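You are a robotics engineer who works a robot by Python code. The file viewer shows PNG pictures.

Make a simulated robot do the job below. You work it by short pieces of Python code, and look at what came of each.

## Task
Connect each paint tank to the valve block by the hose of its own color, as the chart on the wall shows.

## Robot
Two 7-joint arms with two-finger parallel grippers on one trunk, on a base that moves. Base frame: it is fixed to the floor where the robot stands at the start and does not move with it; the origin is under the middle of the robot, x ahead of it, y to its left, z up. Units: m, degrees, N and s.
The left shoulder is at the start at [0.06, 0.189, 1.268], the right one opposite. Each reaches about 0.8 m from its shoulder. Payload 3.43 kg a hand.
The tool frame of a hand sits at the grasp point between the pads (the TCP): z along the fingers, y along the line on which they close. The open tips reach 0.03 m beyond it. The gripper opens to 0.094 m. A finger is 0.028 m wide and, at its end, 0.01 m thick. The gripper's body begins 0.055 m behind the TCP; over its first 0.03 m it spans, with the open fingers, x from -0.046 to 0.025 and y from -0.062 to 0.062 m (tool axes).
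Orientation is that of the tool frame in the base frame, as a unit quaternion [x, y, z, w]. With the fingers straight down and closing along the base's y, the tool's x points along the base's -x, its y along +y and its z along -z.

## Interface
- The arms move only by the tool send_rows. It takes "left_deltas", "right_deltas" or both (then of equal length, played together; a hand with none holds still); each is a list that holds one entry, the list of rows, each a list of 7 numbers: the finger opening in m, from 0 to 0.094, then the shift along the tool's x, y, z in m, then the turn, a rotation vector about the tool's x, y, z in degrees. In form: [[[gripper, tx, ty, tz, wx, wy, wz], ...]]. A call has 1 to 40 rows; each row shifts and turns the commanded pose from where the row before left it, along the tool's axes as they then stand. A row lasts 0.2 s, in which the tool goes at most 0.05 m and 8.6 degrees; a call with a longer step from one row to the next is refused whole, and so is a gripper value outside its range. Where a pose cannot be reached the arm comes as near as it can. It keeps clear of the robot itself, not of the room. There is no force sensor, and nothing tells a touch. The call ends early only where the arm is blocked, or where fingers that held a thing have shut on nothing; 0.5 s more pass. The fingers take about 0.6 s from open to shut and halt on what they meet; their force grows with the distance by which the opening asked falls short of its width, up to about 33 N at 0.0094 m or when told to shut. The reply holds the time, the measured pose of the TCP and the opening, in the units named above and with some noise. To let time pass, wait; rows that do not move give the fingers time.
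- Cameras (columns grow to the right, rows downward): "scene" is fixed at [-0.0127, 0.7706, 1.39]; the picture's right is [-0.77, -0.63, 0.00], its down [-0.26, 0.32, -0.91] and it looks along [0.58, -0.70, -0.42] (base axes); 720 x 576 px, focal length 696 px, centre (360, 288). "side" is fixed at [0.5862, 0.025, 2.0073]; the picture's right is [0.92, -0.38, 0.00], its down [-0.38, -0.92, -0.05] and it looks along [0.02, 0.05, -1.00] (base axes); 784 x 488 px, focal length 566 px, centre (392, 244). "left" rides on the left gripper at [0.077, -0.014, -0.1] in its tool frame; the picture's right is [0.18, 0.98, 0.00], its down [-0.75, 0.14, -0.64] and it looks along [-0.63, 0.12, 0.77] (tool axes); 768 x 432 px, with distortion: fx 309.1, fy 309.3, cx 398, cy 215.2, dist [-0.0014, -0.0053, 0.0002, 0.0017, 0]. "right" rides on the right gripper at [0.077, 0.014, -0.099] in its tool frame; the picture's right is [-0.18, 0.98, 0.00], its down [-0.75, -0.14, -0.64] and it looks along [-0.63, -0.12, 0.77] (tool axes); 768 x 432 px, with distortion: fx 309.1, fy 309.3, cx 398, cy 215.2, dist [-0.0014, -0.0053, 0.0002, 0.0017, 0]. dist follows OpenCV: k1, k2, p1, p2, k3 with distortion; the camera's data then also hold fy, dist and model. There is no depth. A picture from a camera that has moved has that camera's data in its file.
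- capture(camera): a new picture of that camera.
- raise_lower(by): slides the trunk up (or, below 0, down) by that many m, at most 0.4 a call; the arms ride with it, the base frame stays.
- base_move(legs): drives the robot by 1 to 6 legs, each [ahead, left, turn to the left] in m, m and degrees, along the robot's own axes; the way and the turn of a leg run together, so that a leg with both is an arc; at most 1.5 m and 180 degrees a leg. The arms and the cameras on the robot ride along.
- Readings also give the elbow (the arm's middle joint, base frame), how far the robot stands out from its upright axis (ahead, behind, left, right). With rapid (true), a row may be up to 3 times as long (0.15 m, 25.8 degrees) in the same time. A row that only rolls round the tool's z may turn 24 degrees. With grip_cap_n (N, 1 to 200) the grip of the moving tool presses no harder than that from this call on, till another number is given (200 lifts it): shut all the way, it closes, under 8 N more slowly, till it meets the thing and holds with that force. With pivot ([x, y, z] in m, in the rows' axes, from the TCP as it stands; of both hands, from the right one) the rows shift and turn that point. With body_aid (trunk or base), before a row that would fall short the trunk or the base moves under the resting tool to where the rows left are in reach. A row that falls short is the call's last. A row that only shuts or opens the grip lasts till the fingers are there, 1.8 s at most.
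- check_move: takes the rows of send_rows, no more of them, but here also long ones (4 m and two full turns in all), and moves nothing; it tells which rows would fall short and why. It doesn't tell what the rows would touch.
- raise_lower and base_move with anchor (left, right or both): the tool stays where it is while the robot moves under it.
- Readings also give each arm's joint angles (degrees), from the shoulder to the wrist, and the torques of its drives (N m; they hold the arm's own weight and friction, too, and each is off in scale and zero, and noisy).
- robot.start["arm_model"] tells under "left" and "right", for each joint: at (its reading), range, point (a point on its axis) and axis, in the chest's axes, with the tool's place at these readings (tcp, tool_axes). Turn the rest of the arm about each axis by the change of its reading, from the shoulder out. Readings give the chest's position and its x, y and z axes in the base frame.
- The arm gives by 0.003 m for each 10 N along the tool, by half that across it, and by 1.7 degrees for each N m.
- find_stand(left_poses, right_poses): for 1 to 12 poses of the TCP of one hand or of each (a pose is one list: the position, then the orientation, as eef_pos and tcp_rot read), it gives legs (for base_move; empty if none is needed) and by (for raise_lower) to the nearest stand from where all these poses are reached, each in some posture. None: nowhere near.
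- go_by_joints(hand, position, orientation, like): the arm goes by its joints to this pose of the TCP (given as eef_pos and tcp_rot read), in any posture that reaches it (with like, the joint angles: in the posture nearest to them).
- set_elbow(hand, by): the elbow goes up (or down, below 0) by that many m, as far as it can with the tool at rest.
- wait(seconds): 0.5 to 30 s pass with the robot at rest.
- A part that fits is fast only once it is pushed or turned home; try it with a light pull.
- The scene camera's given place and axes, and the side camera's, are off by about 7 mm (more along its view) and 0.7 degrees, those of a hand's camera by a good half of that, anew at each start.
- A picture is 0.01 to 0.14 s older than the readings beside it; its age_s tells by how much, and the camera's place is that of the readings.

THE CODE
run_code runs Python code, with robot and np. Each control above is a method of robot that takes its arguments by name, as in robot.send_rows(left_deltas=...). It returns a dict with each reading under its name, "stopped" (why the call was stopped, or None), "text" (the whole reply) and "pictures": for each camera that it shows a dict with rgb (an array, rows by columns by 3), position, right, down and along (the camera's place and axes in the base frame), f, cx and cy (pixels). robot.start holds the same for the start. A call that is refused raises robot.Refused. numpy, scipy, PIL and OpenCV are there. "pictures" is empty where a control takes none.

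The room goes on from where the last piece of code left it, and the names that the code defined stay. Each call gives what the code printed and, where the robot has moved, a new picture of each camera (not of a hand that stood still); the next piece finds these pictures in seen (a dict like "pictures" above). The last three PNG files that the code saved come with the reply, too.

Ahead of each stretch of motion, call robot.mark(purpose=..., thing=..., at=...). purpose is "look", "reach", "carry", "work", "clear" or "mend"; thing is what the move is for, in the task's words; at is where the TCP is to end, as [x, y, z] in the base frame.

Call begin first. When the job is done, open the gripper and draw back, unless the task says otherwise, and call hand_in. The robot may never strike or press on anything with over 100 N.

Request:
begin()

```text
The code runs in /workdir/runs/start0.
time: 0.0
left_eef_pos: [0.3138, 0.1536, 1.2545]
left_tcp_rot: [0.0, 1.0, 0.0, -0.001]
left_opening: 0.0939
left_joint angles: [-8.1, -3.4, -0.1, 128.6, 0.0, 54.9, 8.1]
left_joint torques: [-0.28, -3.49, -4.79, -3.68, 0.05, 0.05, -0.13]
left_elbow: [0.0734, 0.187, 1.5874]
right_eef_pos: [0.3193, -0.1403, 1.167]
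right_tcp_rot: [0.0, 1.0, 0.001, 0.0]
right_opening: 0.094
right_joint angles: [-10.4, 0.5, 14.7, 128.8, 0.0, 36.1, 10.4]
right_joint torques: [-0.28, -5.63, -8.07, -2.92, 0.02, -0.02, 0.02]
right_elbow: [0.1339, -0.1752, 1.5701]
trunk travel left (down, up): [-0.84, 0.15]
robot x, y, heading: [0.0014, -0.0023, 0.0]
stands out: [0.368, 0.23, 0.263, 0.265]
chest position: [0.0008, -0.0008, 1.2672]
chest axes: [[1.0, 0.0, -0.0006], [0.0, 1.0, 0.0], [0.0006, 0.0, 1.0]]
at 0 s; pictures: scene, right, left, side
```

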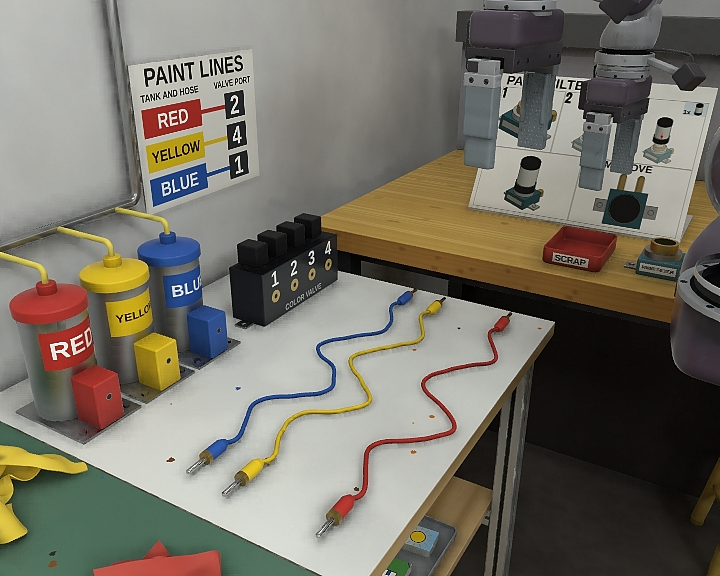

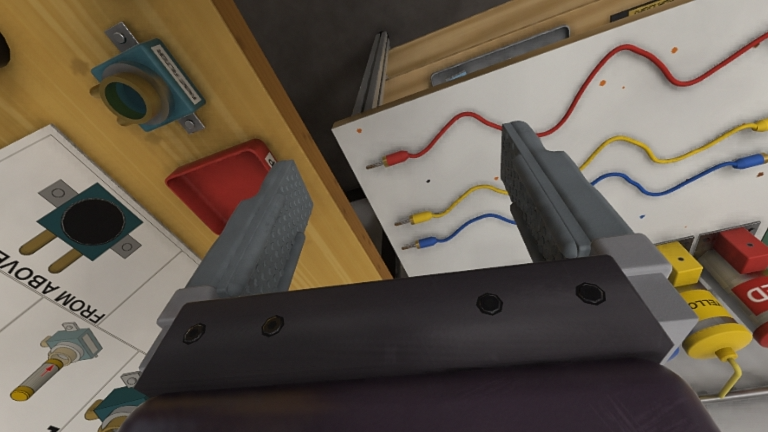

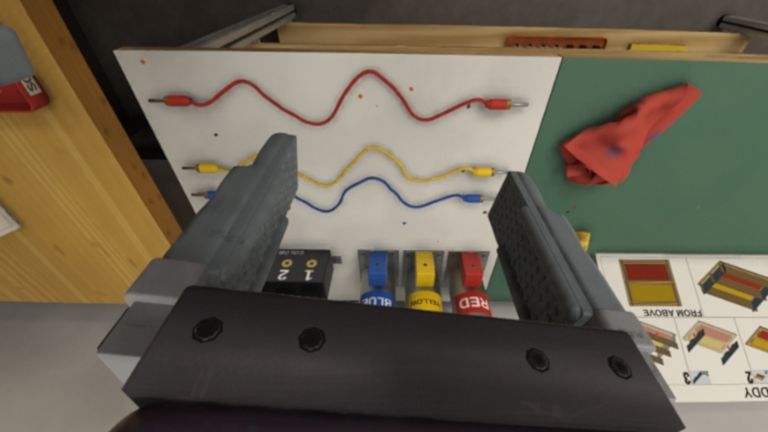

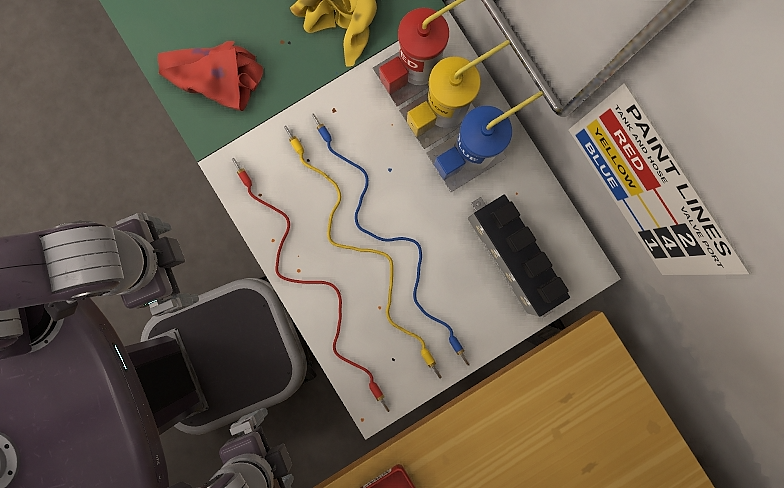

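```python
from PIL import Image
import cv2, pprint
print(robot.start.keys())
P0=robot.start['pictures']
for k,p in P0.items():
    print(k,{a:b for a,b in p.items() if a!='rgb'})
    Image.fromarray(p['rgb']).save(f'/workdir/runs/start0/s_{k}.png')
pprint.pprint(robot.start['arm_model'])
def crop(p,box,s,name):
    im=Image.fromarray(p['rgb'] if isinstance(p,dict) else p).crop(box)
    im=im.resize((int(im.width*s),int(im.height*s)),Image.BICUBIC)
    im.save(name); return im
crop(P0['scene'],(0,200,360,460),3.5,'a.png')
crop(P0['scene'],(160,420,400,560),5,'b.png')
crop(P0['side'],(200,0,640,440),2.8,'c.png')
```

```text
dict_keys(['stopped', 'text', 'time', 'left_eef_pos', 'left_tcp_rot', 'left_opening', 'left_joint angles', 'left_joint torques', 'left_elbow', 'right_eef_pos', 'right_tcp_rot', 'right_opening', 'right_joint angles', 'right_joint torques', 'right_elbow', 'trunk travel left (down, up)', 'robot x, y, heading', 'stands out', 'chest position', 'chest axes', 'pictures', 'arm_model'])
scene {'position': array([-0.0127,  0.7706,  1.39  ]), 'right': array([-0.7727, -0.6348,  0.    ]), 'down': array([-0.2645,  0.322 , -0.909 ]), 'along': array([ 0.5771, -0.7024, -0.4167]), 'f': 695.9, 'cx': 360.0, 'cy': 288.0, 'age_s': 0.064}
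right {'position': array([ 0.2418, -0.1249,  1.2676]), 'right': array([ 1.841e-01,  9.829e-01, -8.000e-04]), 'down': array([ 0.7542, -0.1409,  0.6414]), 'along': array([ 0.6303, -0.1187, -0.7673]), 'f': 309.1, 'cx': 398.0, 'cy': 215.2, 'fy': 309.3, 'dist': array([-0.0014, -0.0053,  0.0002,  0.0017,  0.    ]), 'model': 'radial', 'age_s': 0.044}
left {'position': array([0.2378, 0.1387, 1.3542]), 'right': array([-1.840e-01,  9.829e-01, -2.000e-04]), 'down': array([0.7539, 0.1412, 0.6417]), 'along': array([ 0.6307,  0.1179, -0.767 ]), 'f': 309.1, 'cx': 398.0, 'cy': 215.2, 'fy': 309.3, 'dist': array([-0.0014, -0.0053,  0.0002,  0.0017,  0.    ]), 'model': 'radial', 'age_s': 0.045}
side {'position': array([0.5862, 0.025 , 2.0073]), 'right': array([ 0.9243, -0.3817,  0.    ]), 'down': array([-0.3811, -0.923 , -0.054 ]), 'along': array([ 0.0206,  0.0499, -0.9985]), 'f': 565.5, 'cx': 392.0, 'cy': 244.0, 'age_s': 0.096}
{'left': {'at': [-8.08, -3.41, -0.09, 128.58, 0.0, 54.93, 8.08],
          'axis': [[-0.0006, 0.0, 1.0],
                   [0.1405, 0.9901, 0.0001],
                   [0.1405, 0.9901, 0.0001],
                   [0.1405, 0.9901, 0.0001],
                   [-0.8106, 0.115, 0.5742],
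                   [0.1405, 0.9901, 0.0002],
                   [-0.0005, -0.0001, 1.0]],
          'point': [[0.0593, 0.1888, -0.0996],
                    [0.0592, 0.1888, 0.0004],
                    [0.0498, 0.1901, 0.1589],
                    [0.0743, 0.1866, 0.3195],
                    [0.1642, 0.1738, 0.2982],
                    [0.3133, 0.1527, 0.1926],
                    [0.3133, 0.1527, 0.1226]],
          'range': [[-129.0, 129.0],
                    [-18.0, 155.0],
                    [-26.0, 95.0],
                    [2.0, 147.0],
                    [-164.0, 164.0],
                    [-115.0, 55.0],
                    [-172.0, 172.0]],
          'slides': [False, False, False, False, False, False, False],
          'tcp': [0.3134, 0.1527, -0.0124],
          'tool_axes': [[-1.0, 0.0, -0.0005],
                        [0.0, 1.0, 0.0001],
                        [0.0005, 0.0001, -1.0]]},
 'right': {'at': [-10.4, 0.48, 14.67, 128.77, 0.0, 36.08, 10.39],
           'axis': [[0.0006, 0.0, -1.0],
                    [-0.1805, 0.9836, -0.0001],
                    [-0.1805, 0.9836, -0.0001],
                    [-0.1805, 0.9836, -0.0001],
                    [0.5797, 0.1063, -0.8079],
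                    [-0.1805, 0.9836, -0.0001],
                    [0.0006, 0.0, -1.0]],
           'point': [[0.0593, -0.1889, -0.0996],
                     [0.0592, -0.1889, 0.0004],
                     [0.0604, -0.1887, 0.1592],
                     [0.1341, -0.1751, 0.3034],
                     [0.2118, -0.1609, 0.2539],
                     [0.3184, -0.1413, 0.1053],
                     [0.3185, -0.1413, 0.0353]],
           'range': [[-129.0, 129.0],
                     [-18.0, 155.0],
                     [-26.0, 95.0],
                     [2.0, 147.0],
                     [-164.0, 164.0],
                     [-115.0, 55.0],
                     [-172.0, 172.0]],
           'slides': [False, False, False, False, False, False, False],
           'tcp': [0.3186, -0.1413, -0.0997],
           'tool_axes': [[-1.0, -0.0001, -0.0006],
                         [-0.0001, 1.0, 0.0],
                         [0.0006, 0.0, -1.0]]}}
at 0 s; pictures: a.png, b.png, c.png
```

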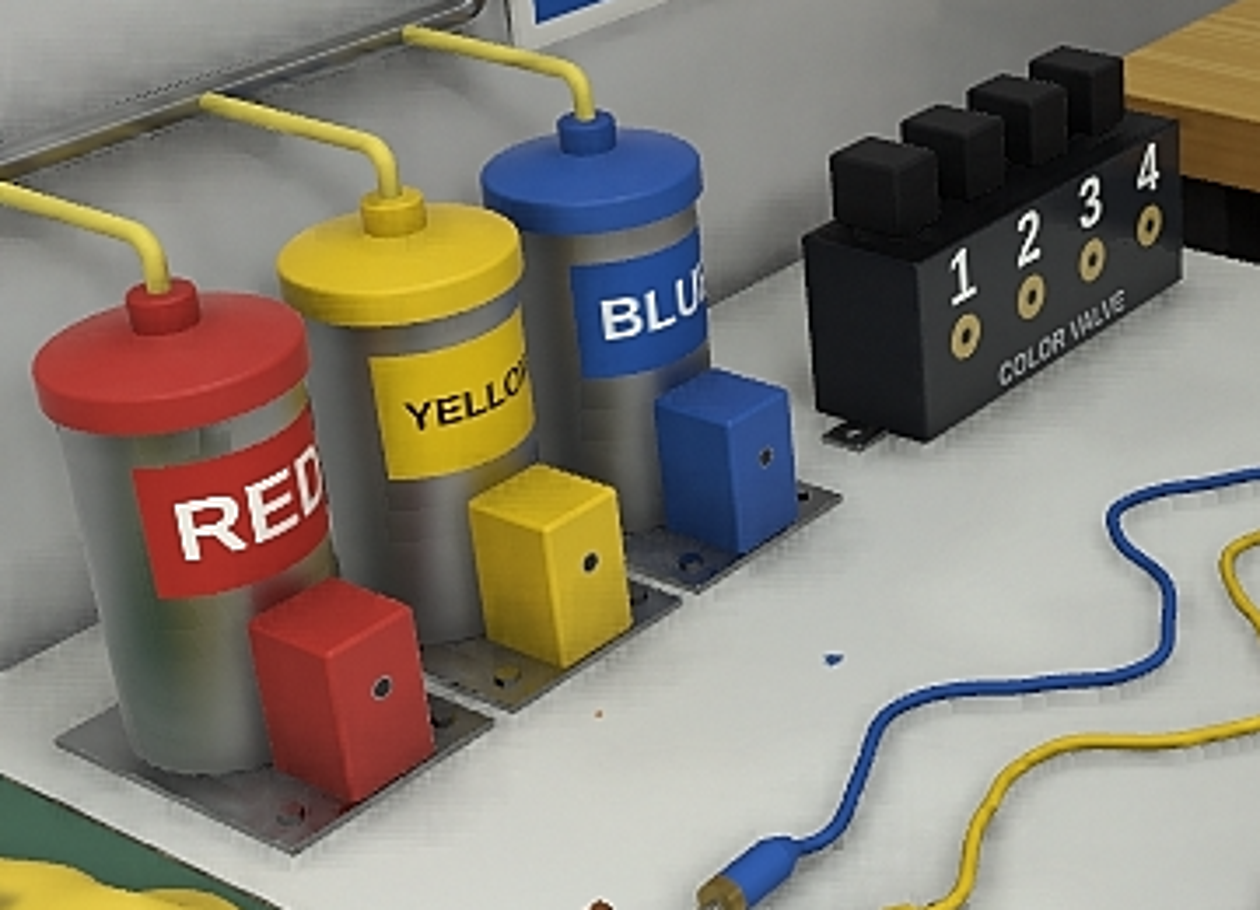

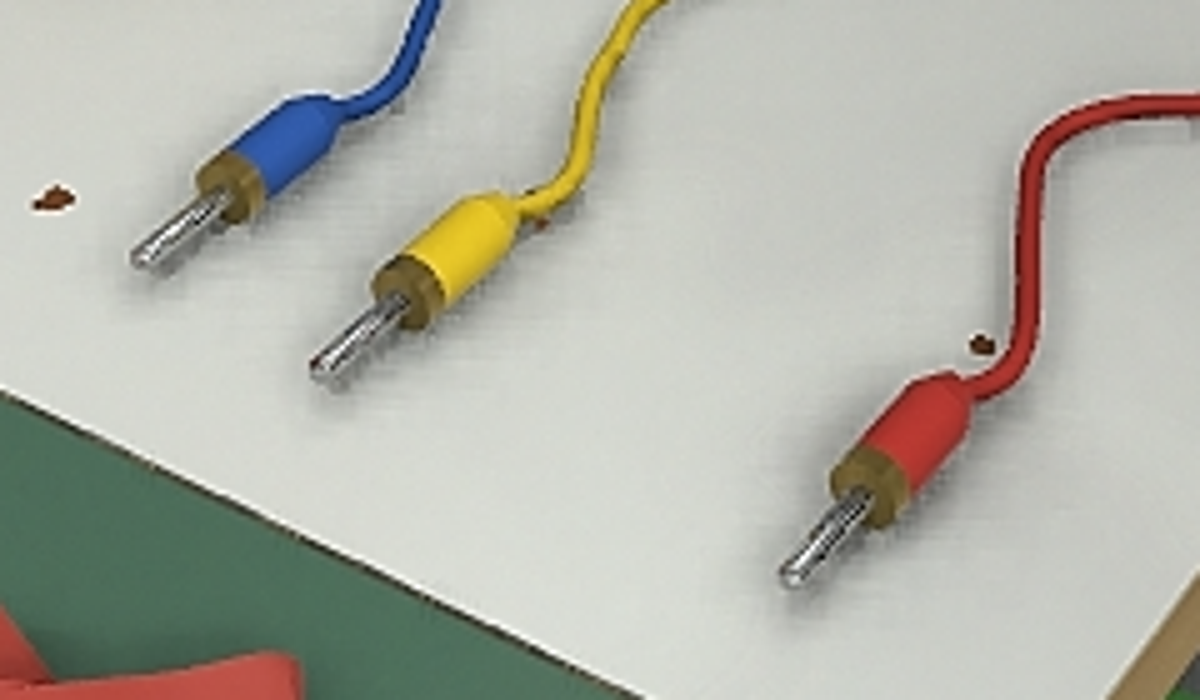

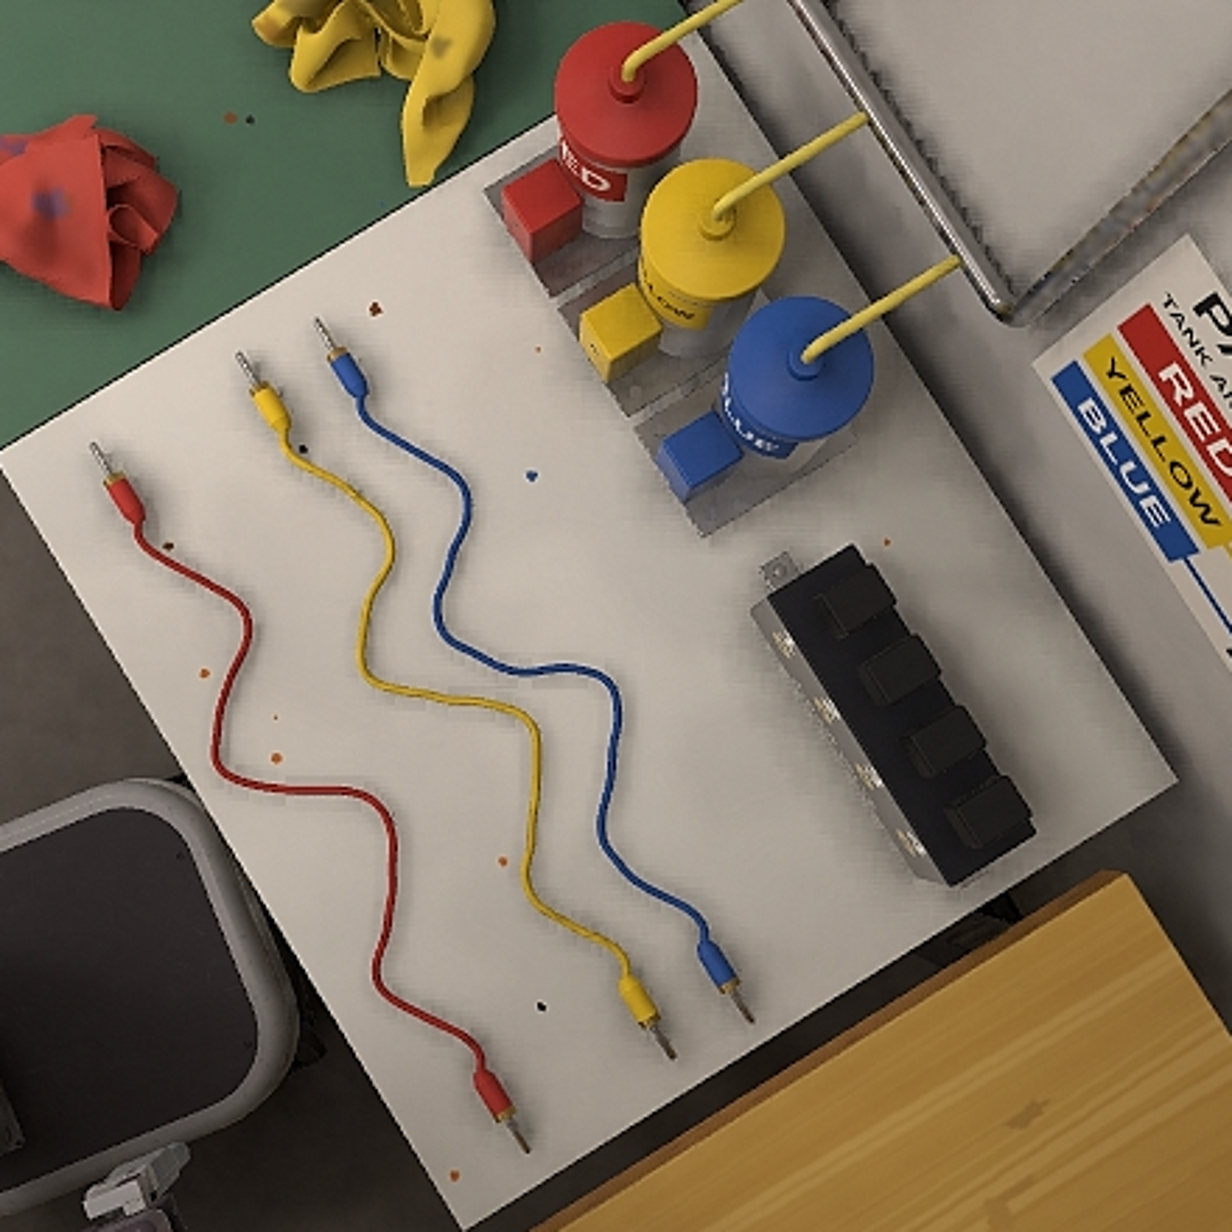

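```python
import time
def cap(cam,n=4):
    ims=[];
    for i in range(n):
        r=robot.capture(camera=cam); p=r['pictures'][cam]; ims.append(p['rgb'].astype(float))
        if i==0: ps=[]
        ps.append(p)
    p=dict(ps[-1]); p['rgb']=np.clip(np.mean(ims,0)+.5,0,255).astype(np.uint8)
    for k in ['position','right','down','along']:
        p[k]=np.mean([q[k] for q in ps],0)
    p['std']=np.std(ims,0).mean()
    p['r']={k:v for k,v in r.items() if k!='pictures'}
    return p
t=time.time()
A={c:cap(c,6) for c in ['scene','side','left','right']}
print(time.time()-t)
for c in A: print(c,A[c]['std'],A[c]['position'])
print(A['left']['r'])
crop(A['left'],(100,20,600,330),3,'a.png')
crop(A['right'],(318,0,768,340),3,'b.png')
crop(A['scene'],(0,180,580,576),2.5,'c.png')
```

```text
15.005991220474243
scene 0.6920158661086782 [-0.0127  0.7706  1.39  ]
side 0.6643867805063017 [0.5862 0.025  2.0073]
left 4.893766377029248 [0.2378 0.1387 1.3542]
right 2.1412906024676404 [ 0.2418 -0.1249  1.2676]
{'stopped': None, 'text': 'taken', 'taken': ''}
at 0 s; pictures: a.png, b.png, c.png
```

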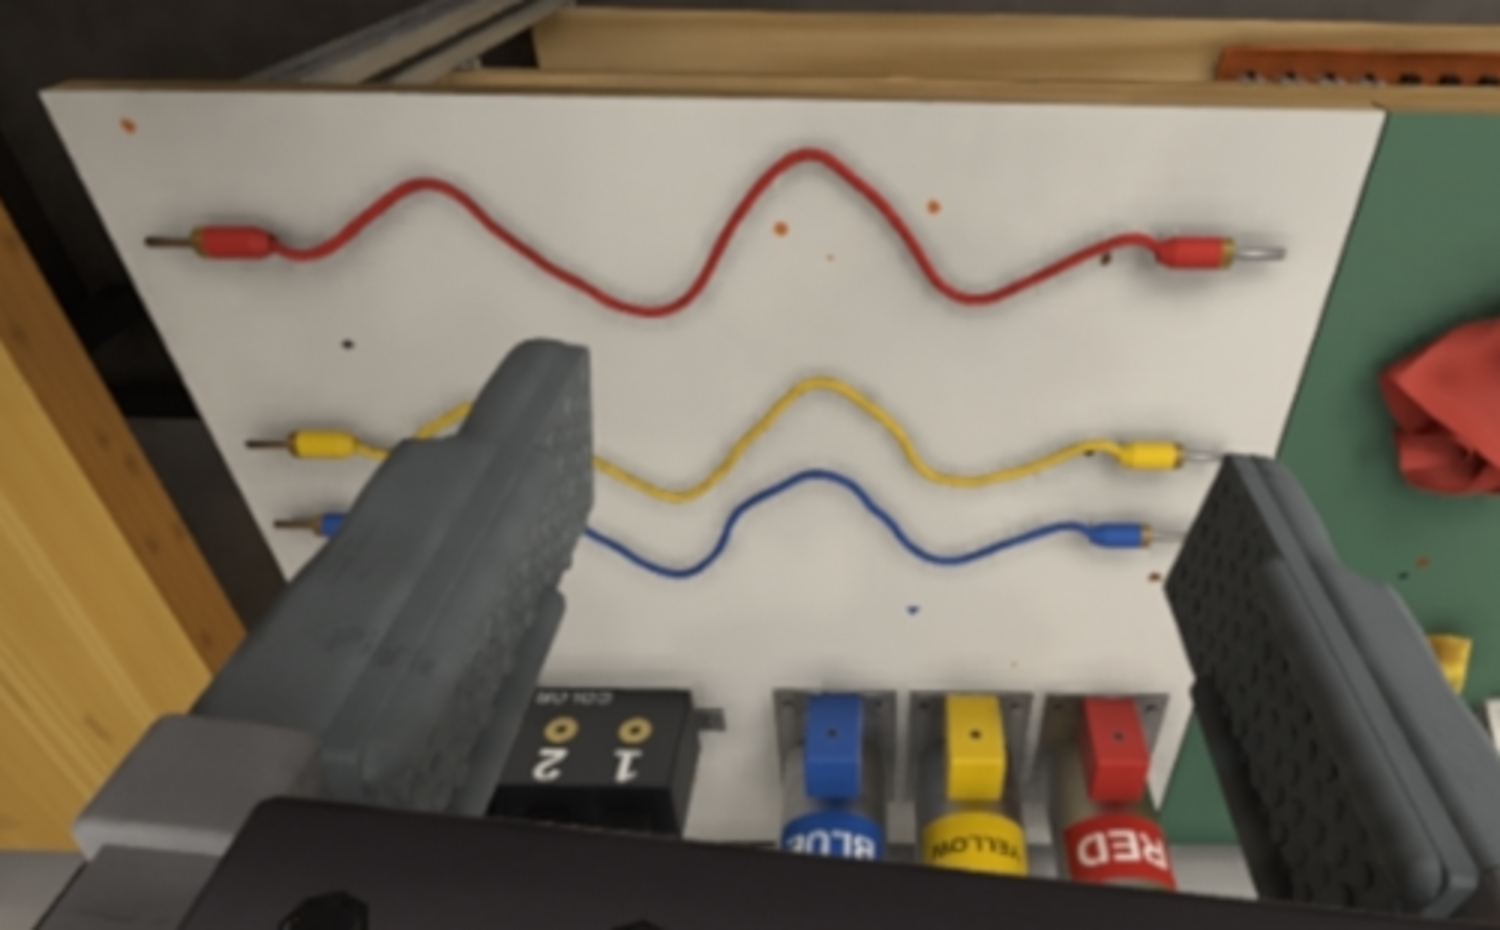

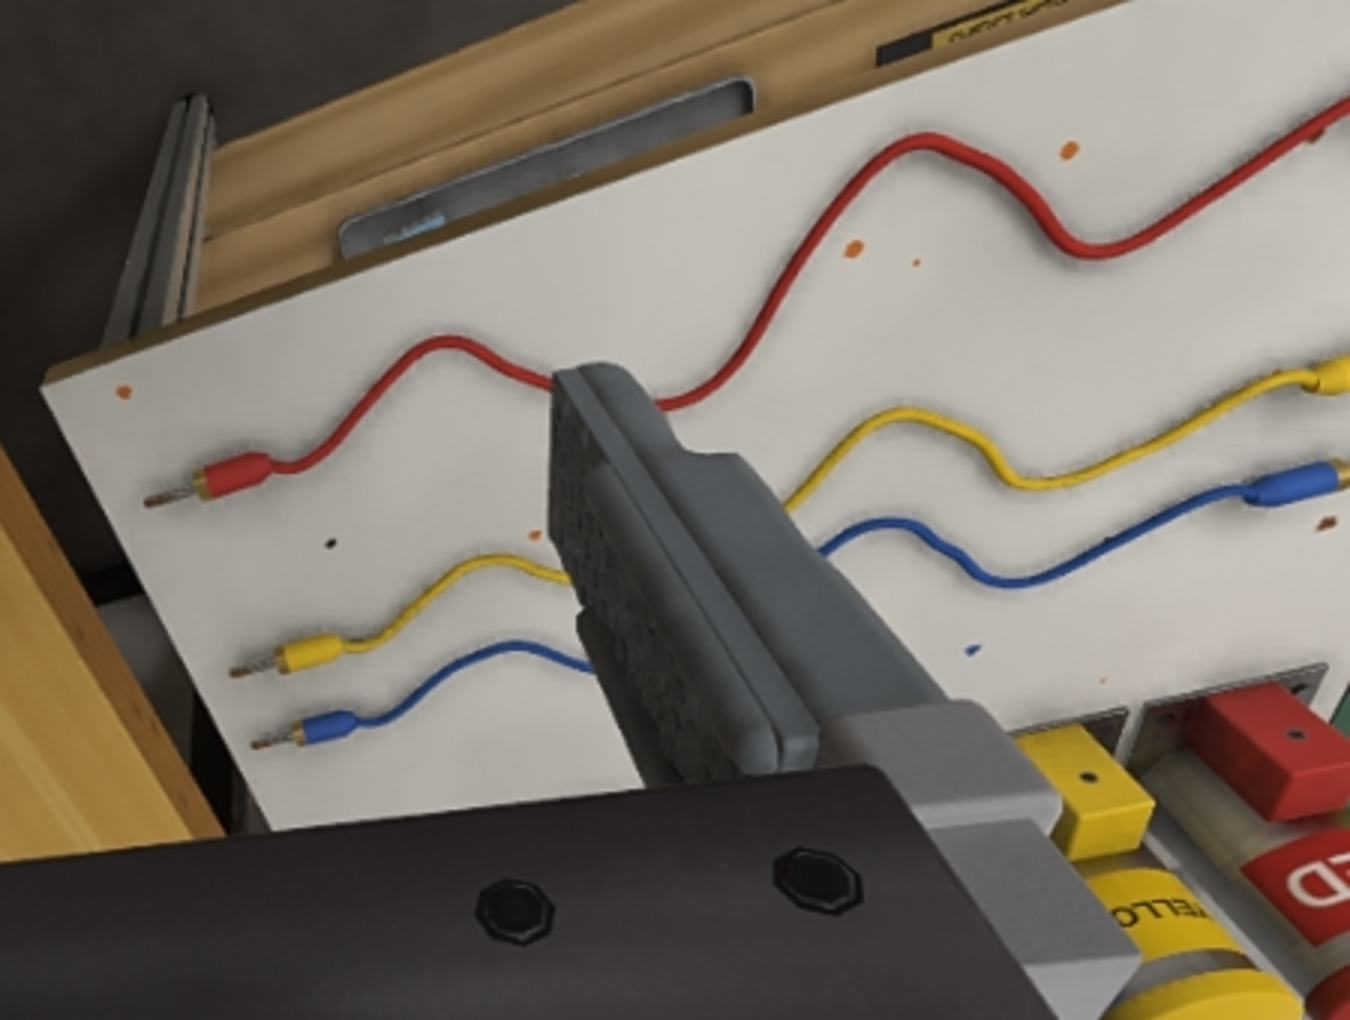

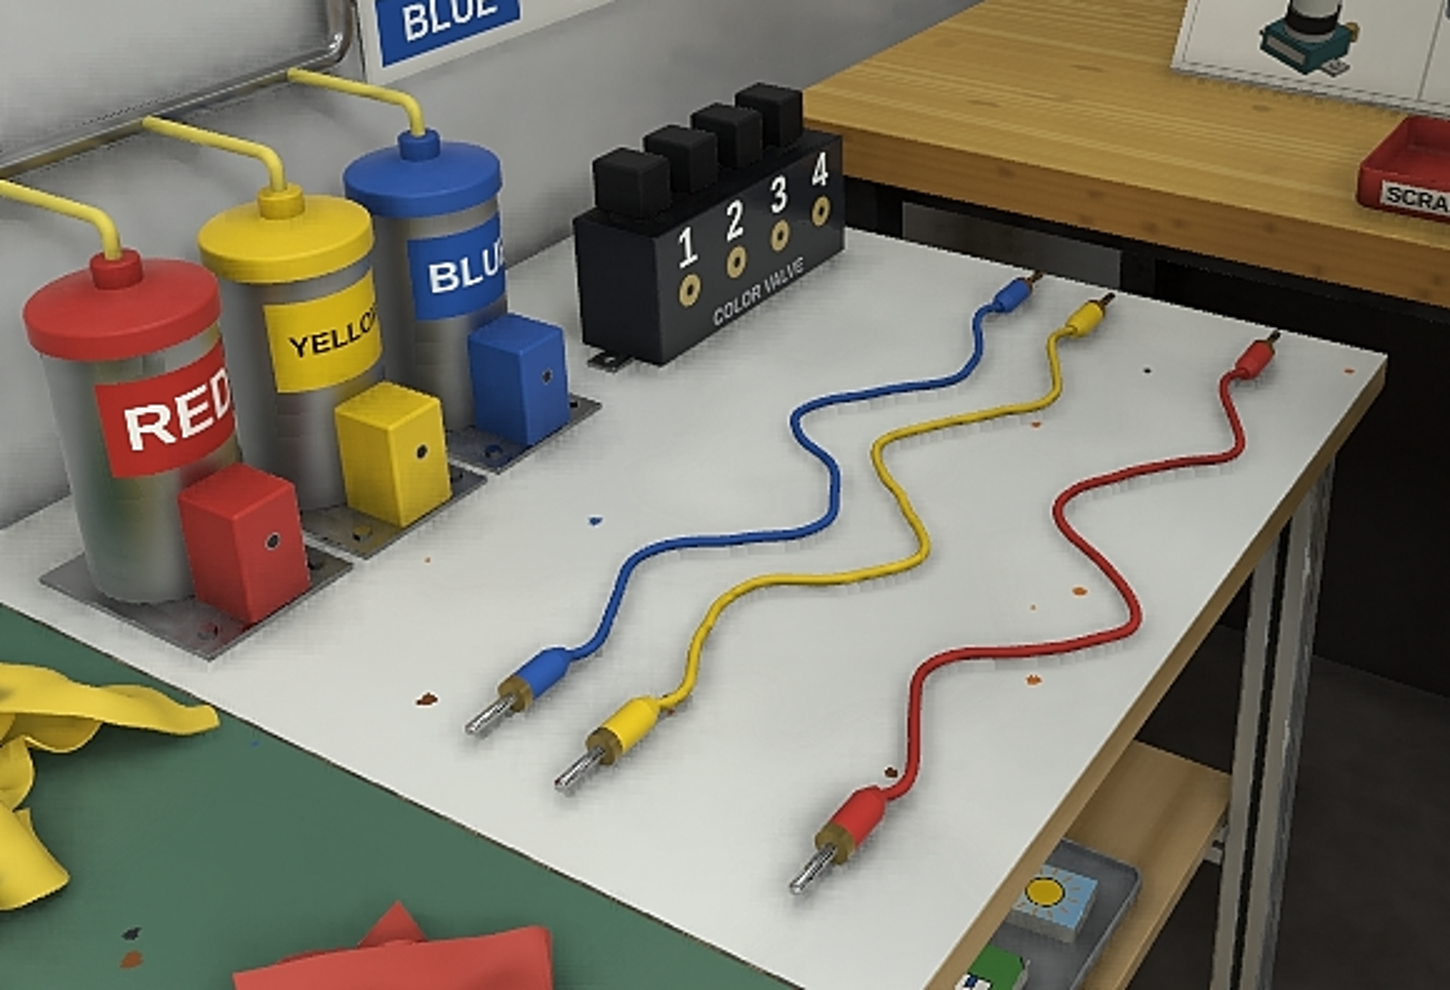

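```python
from scipy.spatial.transform import Rotation as Rot, Slerp
from scipy.optimize import least_squares
np.set_printoptions(precision=4,suppress=True,linewidth=160)
def camR(p):
    M=np.stack([p['right'],p['down'],p['along']],1); U,_,V=np.linalg.svd(M); return U@V
def projc(p,Xc):
    Xc=np.atleast_2d(Xc); x=Xc[:,0]/Xc[:,2]; y=Xc[:,1]/Xc[:,2]
    if 'dist' in p:
        k1,k2,p1,p2,k3=p['dist']; r2=x*x+y*y; d=1+k1*r2+k2*r2**2+k3*r2**3
        x,y=x*d+2*p1*x*y+p2*(r2+2*x*x), y*d+p1*(r2+2*y*y)+2*p2*x*y
    return np.stack([p['f']*x+p['cx'],p.get('fy',p['f'])*y+p['cy']],1)
def pose_c(p,c):
    R=camR(p); return p['position']+R@c[:3], R@Rot.from_rotvec(c[3:6]).as_matrix()
def proj(p,X,c=np.zeros(6)):
    o,R=pose_c(p,c); return projc(p,(np.atleast_2d(X)-o)@R)
def ray(p,uv,c=np.zeros(6)):
    K=np.array([[p['f'],0,p['cx']],[0,p.get('fy',p['f']),p['cy']],[0,0,1.]])
    xy=cv2.undistortPoints(np.array([[uv]],float),K,p.get('dist',np.zeros(5)))[0,0]
    o,R=pose_c(p,c); d=R@np.array([xy[0],xy[1],1]); return o,d/np.linalg.norm(d)
def tri(rays):
    M=np.zeros((3,3));b=np.zeros(3)
    for o,d in rays:
        Q=np.eye(3)-np.outer(d,d); M+=Q;b+=Q@o
    return np.linalg.solve(M,b)
def blob(p,uv,r=4):
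    im=p['rgb'].astype(float); u,v=uv
    for it in range(3):
        x0,y0=int(u)-r-2,int(v)-r-2
        yy,xx=np.mgrid[y0:y0+2*r+5,x0:x0+2*r+5]
        ok=(xx>=0)&(xx<im.shape[1])&(yy>=0)&(yy<im.shape[0])
        w=im[np.clip(yy,0,im.shape[0]-1),np.clip(xx,0,im.shape[1]-1)]
        rr=np.hypot(xx+.5-u,yy+.5-v)
        bg=np.median(w[(rr>r)&(rr<r+1.5)],0)
        d=np.clip(bg-w,0,None).sum(2)*(rr<=r)
        d=np.clip(d-0.25*d.max(),0,None)
        u=((xx+.5)*d).sum()/d.sum(); v=((yy+.5)*d).sum()/d.sum()
    return np.array([u,v])
raw={'scene':((0,180),2.5,dict(s1=(1349,371),s2=(1147,370),s3=(1036,424),s4=(1079,591),s5=(1033,607),s6=(1033,680),s7=(890,772),s8=(595,520),s9=(427,699),s10=(428,560),R=(273,541),Y=(421,451),B=(547,376),p1=(689,290),p2=(736,262),p3=(780,236),p4=(821,211),C1=(1386,354),g1=(131,933),g2=(132,959))),
'side':((200,0),2.8,dict(s1=(455,1176),s2=(541,1006),s3=(503,861),s4=(276,758),s5=(276,717),s6=(204,673),s7=(168,546),s8=(531,475),s9=(376,309),s10=(538,349),g1=(250,120),g2=(230,118),C1=(465,1229))),
'left':((100,20),3,dict(s1=(128,125),s2=(347,344),s4=(781,229),s5=(830,258),s6=(933,206),s8=(912,609),s9=(1154,577),s10=(1014,664),g1=(1403,576),g2=(1423,563),R=(1118,737),Y=(975,734),B=(832,733),p1=(634,730),p2=(561,729),C1=(41,92))),
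'right':((318,0),3,dict(s1=(124,392),s2=(331,543),s3=(535,535),s4=(854,249),s5=(916,263),s6=(1069,150),s8=(972,650),s9=(1326,523),s10=(1103,680),R=(1297,735),Y=(1089,777),C1=(41,387)))}
OBS=[] # (camname,pic,name,uv,sigma)
for c,(o,s,d) in raw.items():
    for n,uv in d.items():
        uv=np.array(uv)/s+o
        if n[0]=='s' or n=='g1': uv2=blob(A[c],uv,5 if (n=='s9' and c in('scene','right')) else 4 if n in('s4','s6','s8','s9','g1') else 3)
        elif n in 'RYB' or n[0]=='p': uv2=blob(A[c],uv,2)
        else: uv2=uv
        print(c,n,uv2,np.round(uv2-uv,2))
        if np.linalg.norm(uv2-uv)>0.8: uv2=uv
        OBS.append((c,A[c],n,uv2,0.6 if n in('C1','g2') else 0.3))
CAMS=['scene','side','left','right']
def BA(OBS,extra=None,verbose=True):
    names=sorted({o[2] for o in OBS if sum(q[2]==o[2] for q in OBS)>1})
    X0=[tri([ray(o[1],o[3]) for o in OBS if o[2]==n]) for n in names]
    def unpack(x): return {c:x[6*i:6*i+6] for i,c in enumerate(CAMS)},{n:x[25+3*i:28+3*i] for i,n in enumerate(names)},x[24]
    def f(x):
        C,X,zt=unpack(x); r=[]
        for c,p,n,uv,s in OBS:
            if n in X: r+=list((proj(p,X[n],C[c])[0]-uv)/s)
        for c in CAMS:
            k=1 if c in('scene','side') else .55
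            r+=list(C[c][:3]/(k*np.array([.004,.004,.007])))+list(C[c][3:]/(k*np.radians(.45)))
        for n in names:
            if n[0]=='s': r.append((X[n][2]-zt)/.0002)
        if extra: r+=extra(C,X,zt)
        return np.array(r)
    x0=np.r_[np.zeros(24),0.9,np.ravel(X0)]
    s=least_squares(f,x0,loss='soft_l1',f_scale=2,x_scale=0.001); C,X,zt=unpack(s.x)
    cov=np.linalg.inv(s.jac.T@s.jac); sC,sX,sz=unpack(np.sqrt(np.diag(cov)))
    if verbose:
        print('cost',s.cost,'n',len(s.fun)-len(x0),'zt',zt,sz)
        for c in CAMS: print(c,C[c][:3]*1e3,np.degrees(C[c][3:]),'+-',sC[c][:3]*1e3,np.degrees(sC[c][3:]))
        for n in names: print(n,X[n],sX[n]*1e3,[ (o[0][:2],round(float(np.linalg.norm(proj(o[1],X[n],C[o[0]])[0]-o[3])),1)) for o in OBS if o[2]==n])
    return C,X,zt
C,X,zt=BA(OBS)
```

```text
scene s1 [539.7675 328.5116] [0.17 0.11]
scene s2 [459.0018 328.4055] [0.2  0.41]
scene s3 [414.5168 349.8273] [0.12 0.23]
scene s4 [431.9318 416.6224] [0.33 0.22]
scene s5 [413.3167 423.0271] [0.12 0.23]
scene s6 [413.4471 452.0173] [0.25 0.02]
scene s7 [356.5969 489.1782] [0.6  0.38]
scene s8 [238.0995 388.3958] [0.1 0.4]
scene s9 [170.987 460.038] [0.19 0.44]
scene s10 [171.2002 404.1308] [0.   0.13]
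scene R [109.4524 396.2437] [ 0.25 -0.16]
scene Y [168.6821 360.4706] [0.28 0.07]
scene B [218.9137 330.4667] [0.11 0.07]
scene p1 [276.0738 296.091 ] [0.47 0.09]
scene p2 [294.9008 284.8495] [0.5  0.05]
scene p3 [312.1569 274.3147] [ 0.16 -0.09]
scene p4 [328.5738 264.3847] [ 0.17 -0.02]
scene C1 [554.4 321.6] [0. 0.]
scene g1 [ 52.7228 553.6806] [0.32 0.48]
scene g2 [ 52.8 563.6] [0. 0.]
side s1 [362.3731 419.9467] [-0.13 -0.05]
side s2 [393.3961 359.6086] [0.18 0.32]
side s3 [379.7245 307.7687] [0.08 0.27]
side s4 [298.7236 270.8013] [0.15 0.09]
side s5 [298.5   256.425] [-0.07  0.35]
side s6 [273.1348 240.5323] [0.28 0.18]
side s7 [260.2641 195.1268] [0.26 0.13]
side s8 [389.9686 170.1044] [0.33 0.46]
side s9 [334.0888 110.4598] [-0.2  0.1]
side s10 [392.3879 124.797 ] [0.25 0.15]
side g1 [289.3112  42.8975] [0.03 0.04]
side g2 [282.1429  42.1429] [0. 0.]
side C1 [366.0714 438.9286] [0. 0.]
left s1 [142.7723  61.8987] [0.11 0.23]
left s2 [215.9464 134.8274] [0.28 0.16]
left s4 [360.3227  96.3083] [-0.01 -0.03]
left s5 [376.7553 105.9574] [ 0.09 -0.04]
left s6 [411.2107  89.0471] [0.21 0.38]
left s8 [404.3154 223.3201] [0.32 0.32]
left s9 [487.4094 213.2666] [2.74 0.93]
left s10 [437.9083 241.7958] [-0.09  0.46]
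left g1 [567.7544 211.9841] [ 0.09 -0.02]
left g2 [574.3333 207.6667] [0. 0.]
left R [472.8811 265.4402] [ 0.21 -0.23]
left Y [425.2211 264.8054] [0.22 0.14]
left B [377.4127 264.2576] [ 0.08 -0.08]
left p1 [311.7074 263.4806] [0.37 0.15]
left p2 [287.0886 263.1361] [0.09 0.14]
left C1 [113.6667  50.6667] [0. 0.]
right s1 [359.3881 130.818 ] [0.05 0.15]
right s2 [428.3535 181.2652] [0.02 0.27]
right s3 [496.3994 178.4024] [0.07 0.07]
right s4 [602.7526  83.1279] [0.09 0.13]
right s5 [623.5119  87.6568] [ 0.18 -0.01]
right s6 [674.4809  50.2325] [0.15 0.23]
right s8 [642.2355 216.6633] [ 0.24 -0.  ]
right s9 [760.4097 174.5665] [0.41 0.23]
right s10 [685.6979 226.97  ] [0.03 0.3 ]
right R [750.1099 244.9338] [-0.22 -0.07]
right Y [680.944  259.1464] [-0.06  0.15]
right C1 [331.6667 129.    ] [0. 0.]
cost 7.042096728773909 n 73 zt 0.8518661564306107 0.003545413828038497
scene [-2.2285 -3.6192 -0.2742] [ 0.2577 -0.3543 -0.3145] +- [2.8557 2.6894 4.3252] [0.0973 0.1499 0.0873]
side [-0.4233 -1.1542 -0.3757] [ 0.2348 -0.0762  0.03  ] +- [3.5725 3.244  4.2362] [0.1747 0.2035 0.1519]
left [ 0.3173 -2.5948  1.2821] [ 0.1663 -0.0627  0.244 ] +- [1.6519 1.8356 2.3421] [0.1415 0.1396 0.1258]
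right [-0.3805  1.1523 -0.2475] [-0.0094  0.0176 -0.1603] +- [1.8344 1.7987 2.5421] [0.1414 0.1315 0.1267]
B [0.7543 0.1882 0.8974] [3.9354 2.3658 3.5021] [('sc', 0.0), ('le', 0.0)]
C1 [ 0.4114 -0.2539  0.8515] [2.7164 2.6584 3.8236] [('sc', 0.6), ('si', 0.7), ('le', 0.1), ('ri', 0.7)]
R [0.7203 0.3959 0.8975] [3.6486 2.9458 3.3936] [('sc', 0.1), ('le', 0.1), ('ri', 0.1)]
Y [0.7376 0.2921 0.8974] [3.7016 2.5932 3.4015] [('sc', 0.1), ('le', 0.2), ('ri', 0.1)]
g1 [0.573  0.5603 0.8522] [3.1218 3.5301 3.5594] [('sc', 0.0), ('si', 0.1), ('le', 0.1)]
g2 [0.5597 0.5672 0.8529] [3.1524 3.5726 3.6328] [('sc', 0.0), ('si', 0.0), ('le', 0.0)]
p1 [0.778  0.0457 0.897 ] [4.1926 2.3019 3.584 ] [('sc', 0.0), ('le', 0.0)]
p2 [ 0.7863 -0.0076  0.8972] [4.3119 2.3766 3.6214] [('sc', 0.0), ('le', 0.0)]
s1 [ 0.4201 -0.2157  0.8519] [2.6262 2.3496 3.5526] [('sc', 0.1), ('si', 0.1), ('le', 0.1), ('ri', 0.1)]
s10 [0.7057 0.3174 0.8519] [3.5598 2.636  3.5545] [('sc', 0.2), ('si', 0.1), ('le', 0.1), ('ri', 0.1)]
s2 [ 0.5236 -0.1287  0.8519] [2.891  2.1108 3.5528] [('sc', 0.1), ('si', 0.0), ('le', 0.0), ('ri', 0.1)]
s3 [ 0.5378 -0.0215  0.8519] [2.8769 1.8988 3.5512] [('sc', 0.0), ('si', 0.0), ('ri', 0.0)]
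s4 [0.4136 0.1109 0.8519] [2.4058 1.7466 3.5436] [('sc', 0.0), ('si', 0.1), ('le', 0.1), ('ri', 0.0)]
s5 [0.4243 0.1388 0.8519] [2.4316 1.7938 3.5434] [('sc', 0.1), ('si', 0.2), ('le', 0.0), ('ri', 0.1)]
s6 [0.3882 0.1883 0.8518] [2.3413 1.8629 3.5406] [('sc', 0.0), ('si', 0.1), ('le', 0.0), ('ri', 0.1)]
s7 [0.3983 0.2858 0.8518] [2.4045 2.1729 3.5497] [('sc', 0.0), ('si', 0.1)]
s8 [0.6651 0.2319 0.8519] [3.3557 2.3012 3.5527] [('sc', 0.1), ('si', 0.1), ('le', 0.0), ('ri', 0.1)]
s9 [0.6054 0.3912 0.8519] [3.1355 2.7849 3.5514] [('sc', 0.0), ('si', 0.2), ('le', 0.2), ('ri', 0.0)]
at 0 s; pictures: none, as the robot has not moved
```

```python
H=np.array([X[k] for k in ['R','Y','B','p1','p2']])
d=np.linalg.svd(H[:,:2]-H[:,:2].mean(0))[2][0]; d*=np.sign(d[1])
TH=np.arctan2(-d[0],d[1]); print(np.degrees(TH))
T=Rot.from_euler('z',TH).as_matrix()  # table->base
U,V,Z=T.T
print(H@T)
uf=(H@T)[:,0].mean()
def hit(r,n,c): o,d=r; return o+d*(c-o@n)/(d@n)
for n in ['p3','p4']:
    o=[o for o in OBS if o[2]==n][0]; X[n]=hit(ray(o[1],o[3],C['scene']),U,uf); print(n,X[n],X[n]@T)
def rect(p,c,org,ax,ay,w,h,res):
    jj,ii=np.meshgrid(np.arange(w),np.arange(h))
    Pw=org+((jj+.5)[...,None]*ax+(ii+.5)[...,None]*ay)*res
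    uv=proj(p,Pw.reshape(-1,3),c).reshape(h,w,2)-.5
    return cv2.remap(p['rgb'],uv[...,0].astype('f4'),uv[...,1].astype('f4'),cv2.INTER_CUBIC)
pl={'RL':[(95,443),(139,522)],'YL':[(240,352),(284,430)],'BL':[(318,318),(361,397)],'RR':[(528,1152),(481,1068)],'YR':[(674,1057),(626,975)],'BR':[(752,1021),(704,940)]}
for k,v in pl.items():
    q=[hit(ray(A['side'],np.array(a)/2.8+(200,0),C['side']),Z,zt+.01)@T for a in v]; print(k,q,np.linalg.norm(q[0]-q[1]))
ims=[]
for cam in ['side','scene','left']:
    ims.append(rect(A[cam],C[cam],T@np.array([.455,.34,zt+.01]),-V,-U,1200,500,.0001))
Image.fromarray(np.vstack(ims)).save('a.png')
im=rect(A['side'],C['side'],T@np.array([1.05,.5,zt]),-V,-U,1300,1100,.0007); Image.fromarray(im).save('b.png')
im=rect(A['scene'],C['scene'],T@np.array([uf,.32,zt+.1]),-V,-Z,1500,280,.0004); Image.fromarray(im).save('c.png')
```

```text
9.2981786565787
[[ 0.7748  0.2743  0.8975]
 [ 0.7751  0.1691  0.8974]
 [ 0.7748  0.0639  0.8974]
 [ 0.7751 -0.0806  0.897 ]
 [ 0.7748 -0.1346  0.8972]]
p3 [ 0.7952 -0.0607  0.8973] [ 0.7749 -0.1884  0.8973]
p4 [ 0.804  -0.1145  0.8974] [ 0.7749 -0.2429  0.8974]
RL [array([0.4339, 0.3088, 0.8619]), array([0.4313, 0.2419, 0.8619])] 0.06697481865126896
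YL [array([0.559 , 0.3107, 0.8619]), array([0.5564, 0.2442, 0.8619])] 0.06656534182680095
BL [array([0.6208, 0.3022, 0.8619]), array([0.6171, 0.2354, 0.8619])] 0.06692310872995866
RR [array([ 0.4346, -0.2923,  0.8619]), array([ 0.4371, -0.2243,  0.8619])] 0.06800821820003465
YR [array([ 0.5585, -0.2903,  0.8619]), array([ 0.5601, -0.223 ,  0.8619])] 0.06738258864351204
BR [array([ 0.6195, -0.2981,  0.8619]), array([ 0.6209, -0.2313,  0.8619])] 0.06683518135273998
at 0 s; pictures: a.png, b.png, c.png
```

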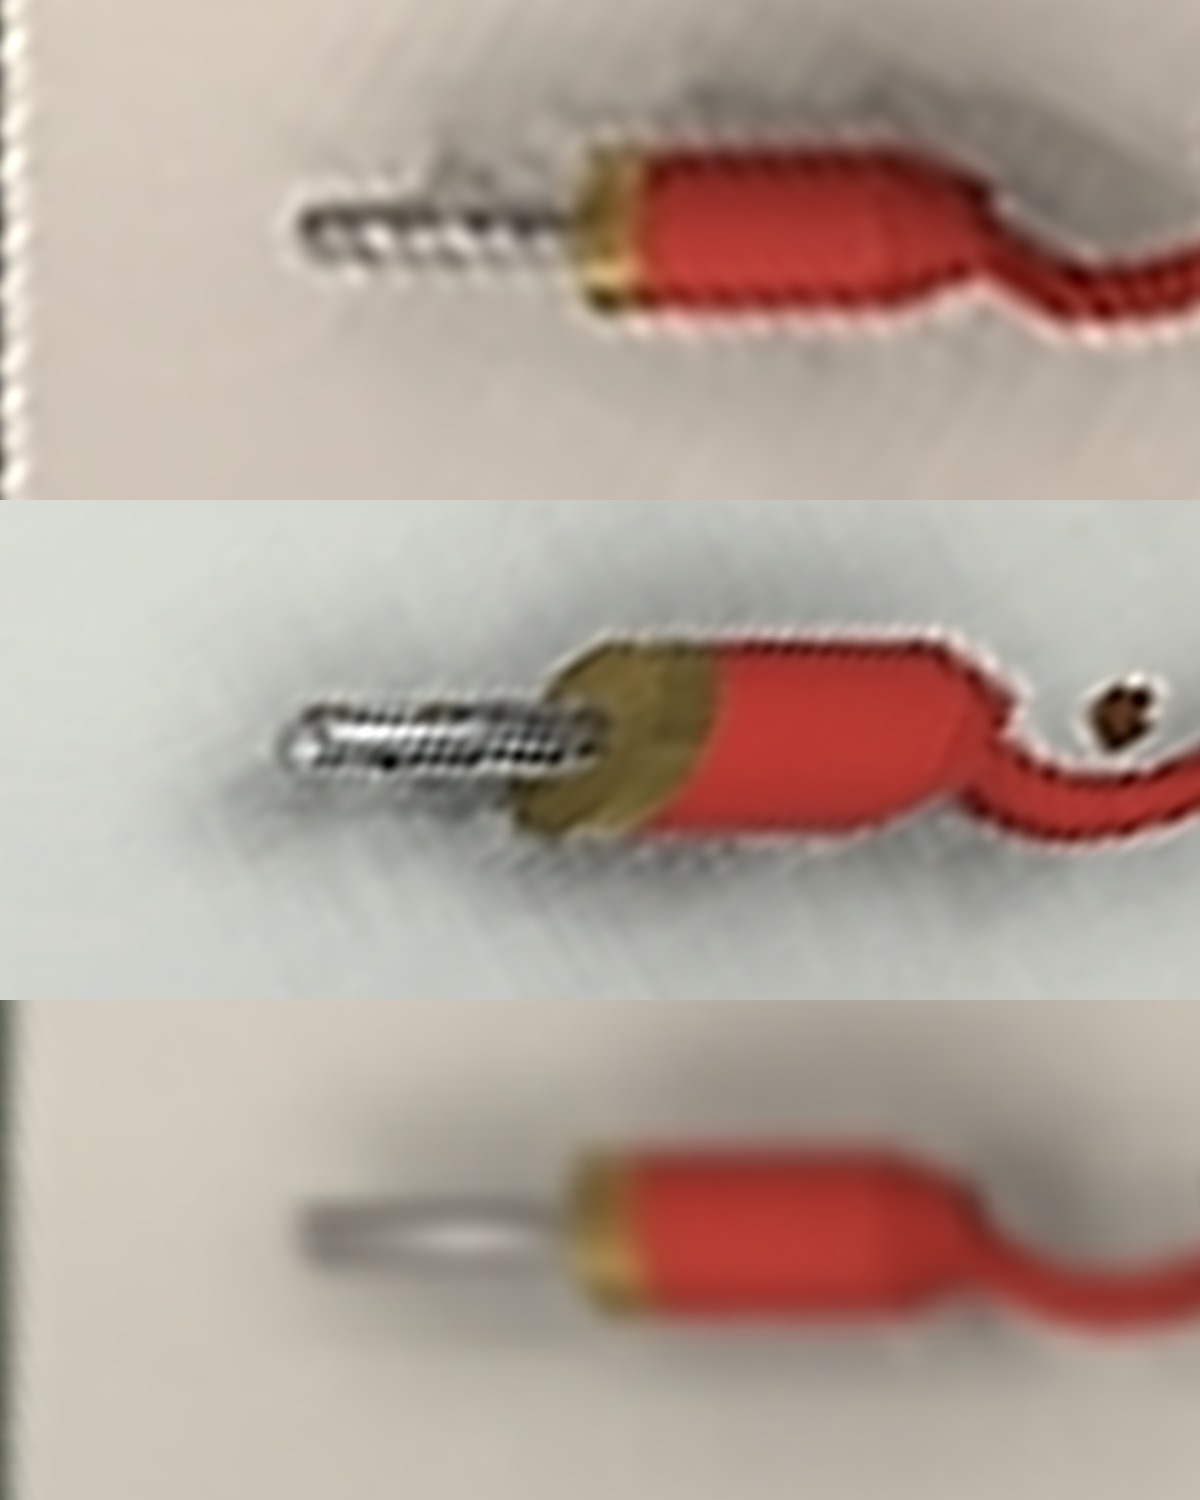

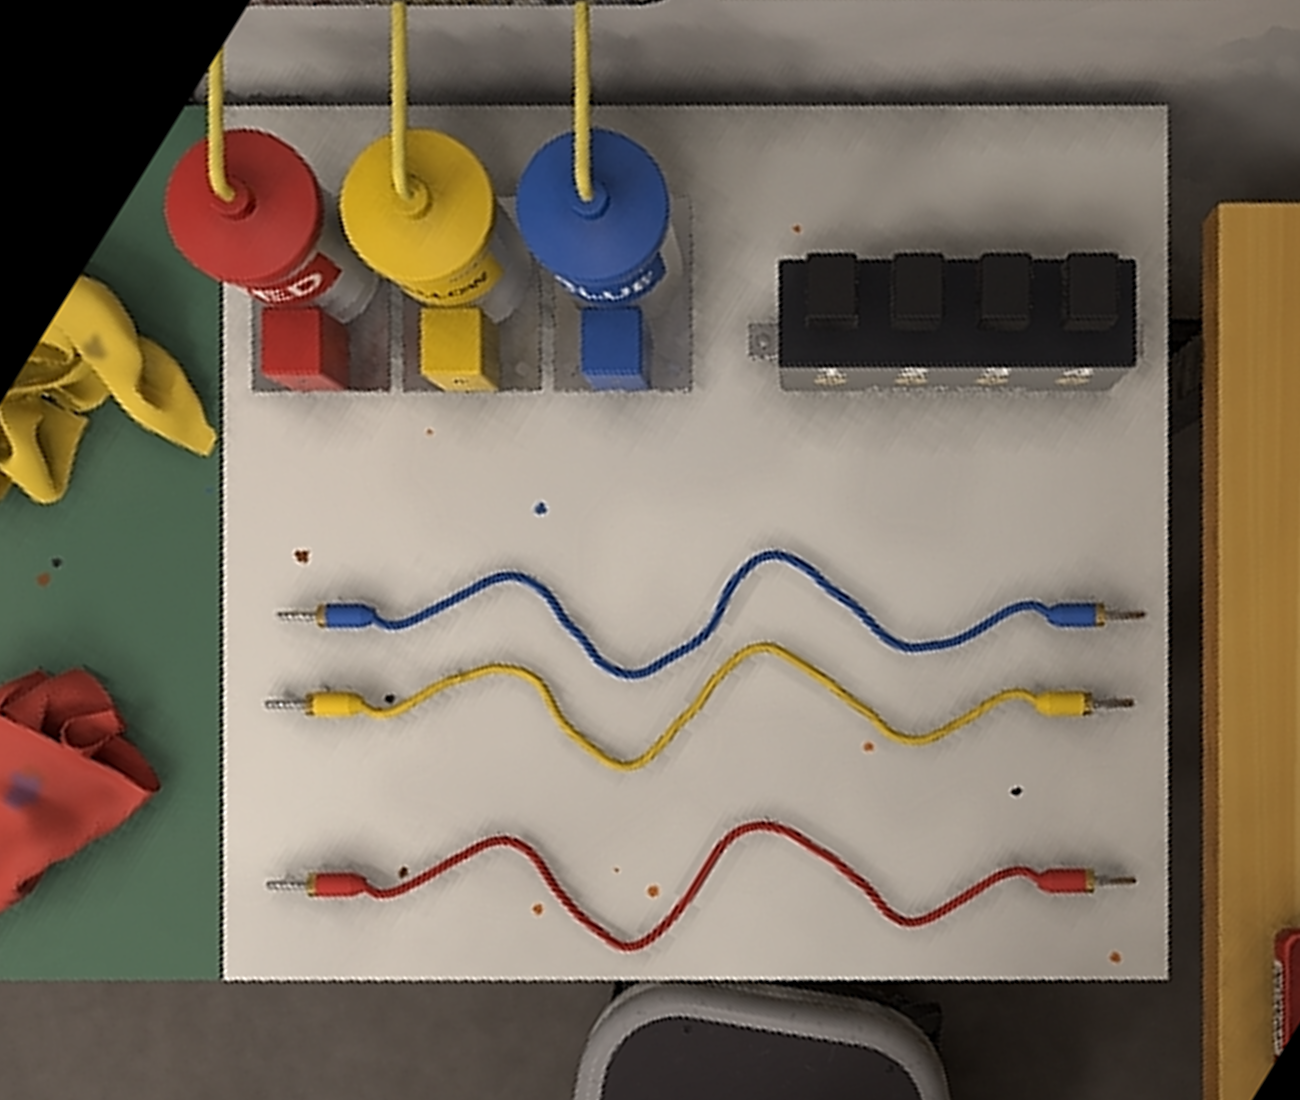

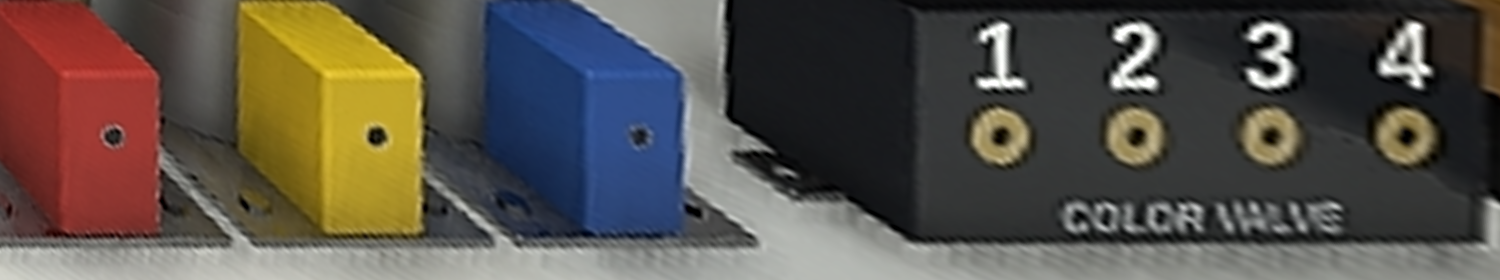

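```python
def Rtool(yaw,tilt):
    # pin points along table heading yaw (deg); fingers lean toward the pin by tilt
    return T@Rot.from_euler('z',yaw,degrees=True).as_matrix()@Rot.from_euler('y',-tilt,degrees=True).as_matrix()@np.diag([-1.,1,-1])
def ps(p,R): return [float(a) for a in np.r_[p,Rot.from_matrix(R).as_quat()]]
for tilt in [0,15,25]:
    L=[ps(T@[.757,v,.918],Rtool(0,tilt)) for v in(.274,.169,.064)]+[ps(T@[u,.26,.882],Rtool(90,tilt)) for u in(.432,.557,.62)]
    Rr=[ps(T@[.757,v,.918],Rtool(0,tilt)) for v in(-.08,-.135,-.243)]+[ps(T@[u,-.245,.882],Rtool(-90,tilt)) for u in(.432,.557,.62)]
    print(tilt,robot.find_stand(left_poses=L,right_poses=Rr)['text'])
crop(A['scene'],(380,220,720,576),3,'a.png')
crop(A['side'],(0,180,420,488),3,'b.png')
print(tri([ray(A['scene'],(492,490),C['scene']),ray(A['left'],(277,24),C['left'])])@T)
for z in (.1,.2,.3,.4):
    print(z,[hit(ray(A['side'],uv,C['side']),Z,z) for uv in [(270,285),(306,365),(245,279),(285,400)]])
```

```text
0 legs: None
by: None
15 legs: [[0.15, 0.075, 0.0], [0.0, 0.0, 15.0]]
by: -0.1
25 legs: [[0.15, 0.075, 0.0], [0.0, 0.0, 15.0]]
by: -0.1
[ 0.3778 -0.1471  0.605 ]
0.1 [array([0.1939, 0.159 , 0.1   ]), array([ 0.2063, -0.1344,  0.1   ]), array([0.1236, 0.2099, 0.1   ]), array([ 0.0987, -0.2146,  0.1   ])]
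0.2 [array([0.2145, 0.152 , 0.2   ]), array([ 0.2263, -0.126 ,  0.2   ]), array([0.1478, 0.2002, 0.2   ]), array([ 0.1242, -0.202 ,  0.2   ])]
0.3 [array([0.2351, 0.145 , 0.3   ]), array([ 0.2462, -0.1176,  0.3   ]), array([0.1721, 0.1906, 0.3   ]), array([ 0.1498, -0.1894,  0.3   ])]
0.4 [array([0.2556, 0.1381, 0.4   ]), array([ 0.2661, -0.1092,  0.4   ]), array([0.1963, 0.181 , 0.4   ]), array([ 0.1754, -0.1767,  0.4   ])]
at 0 s; pictures: scene, side, a.png, b.png
```

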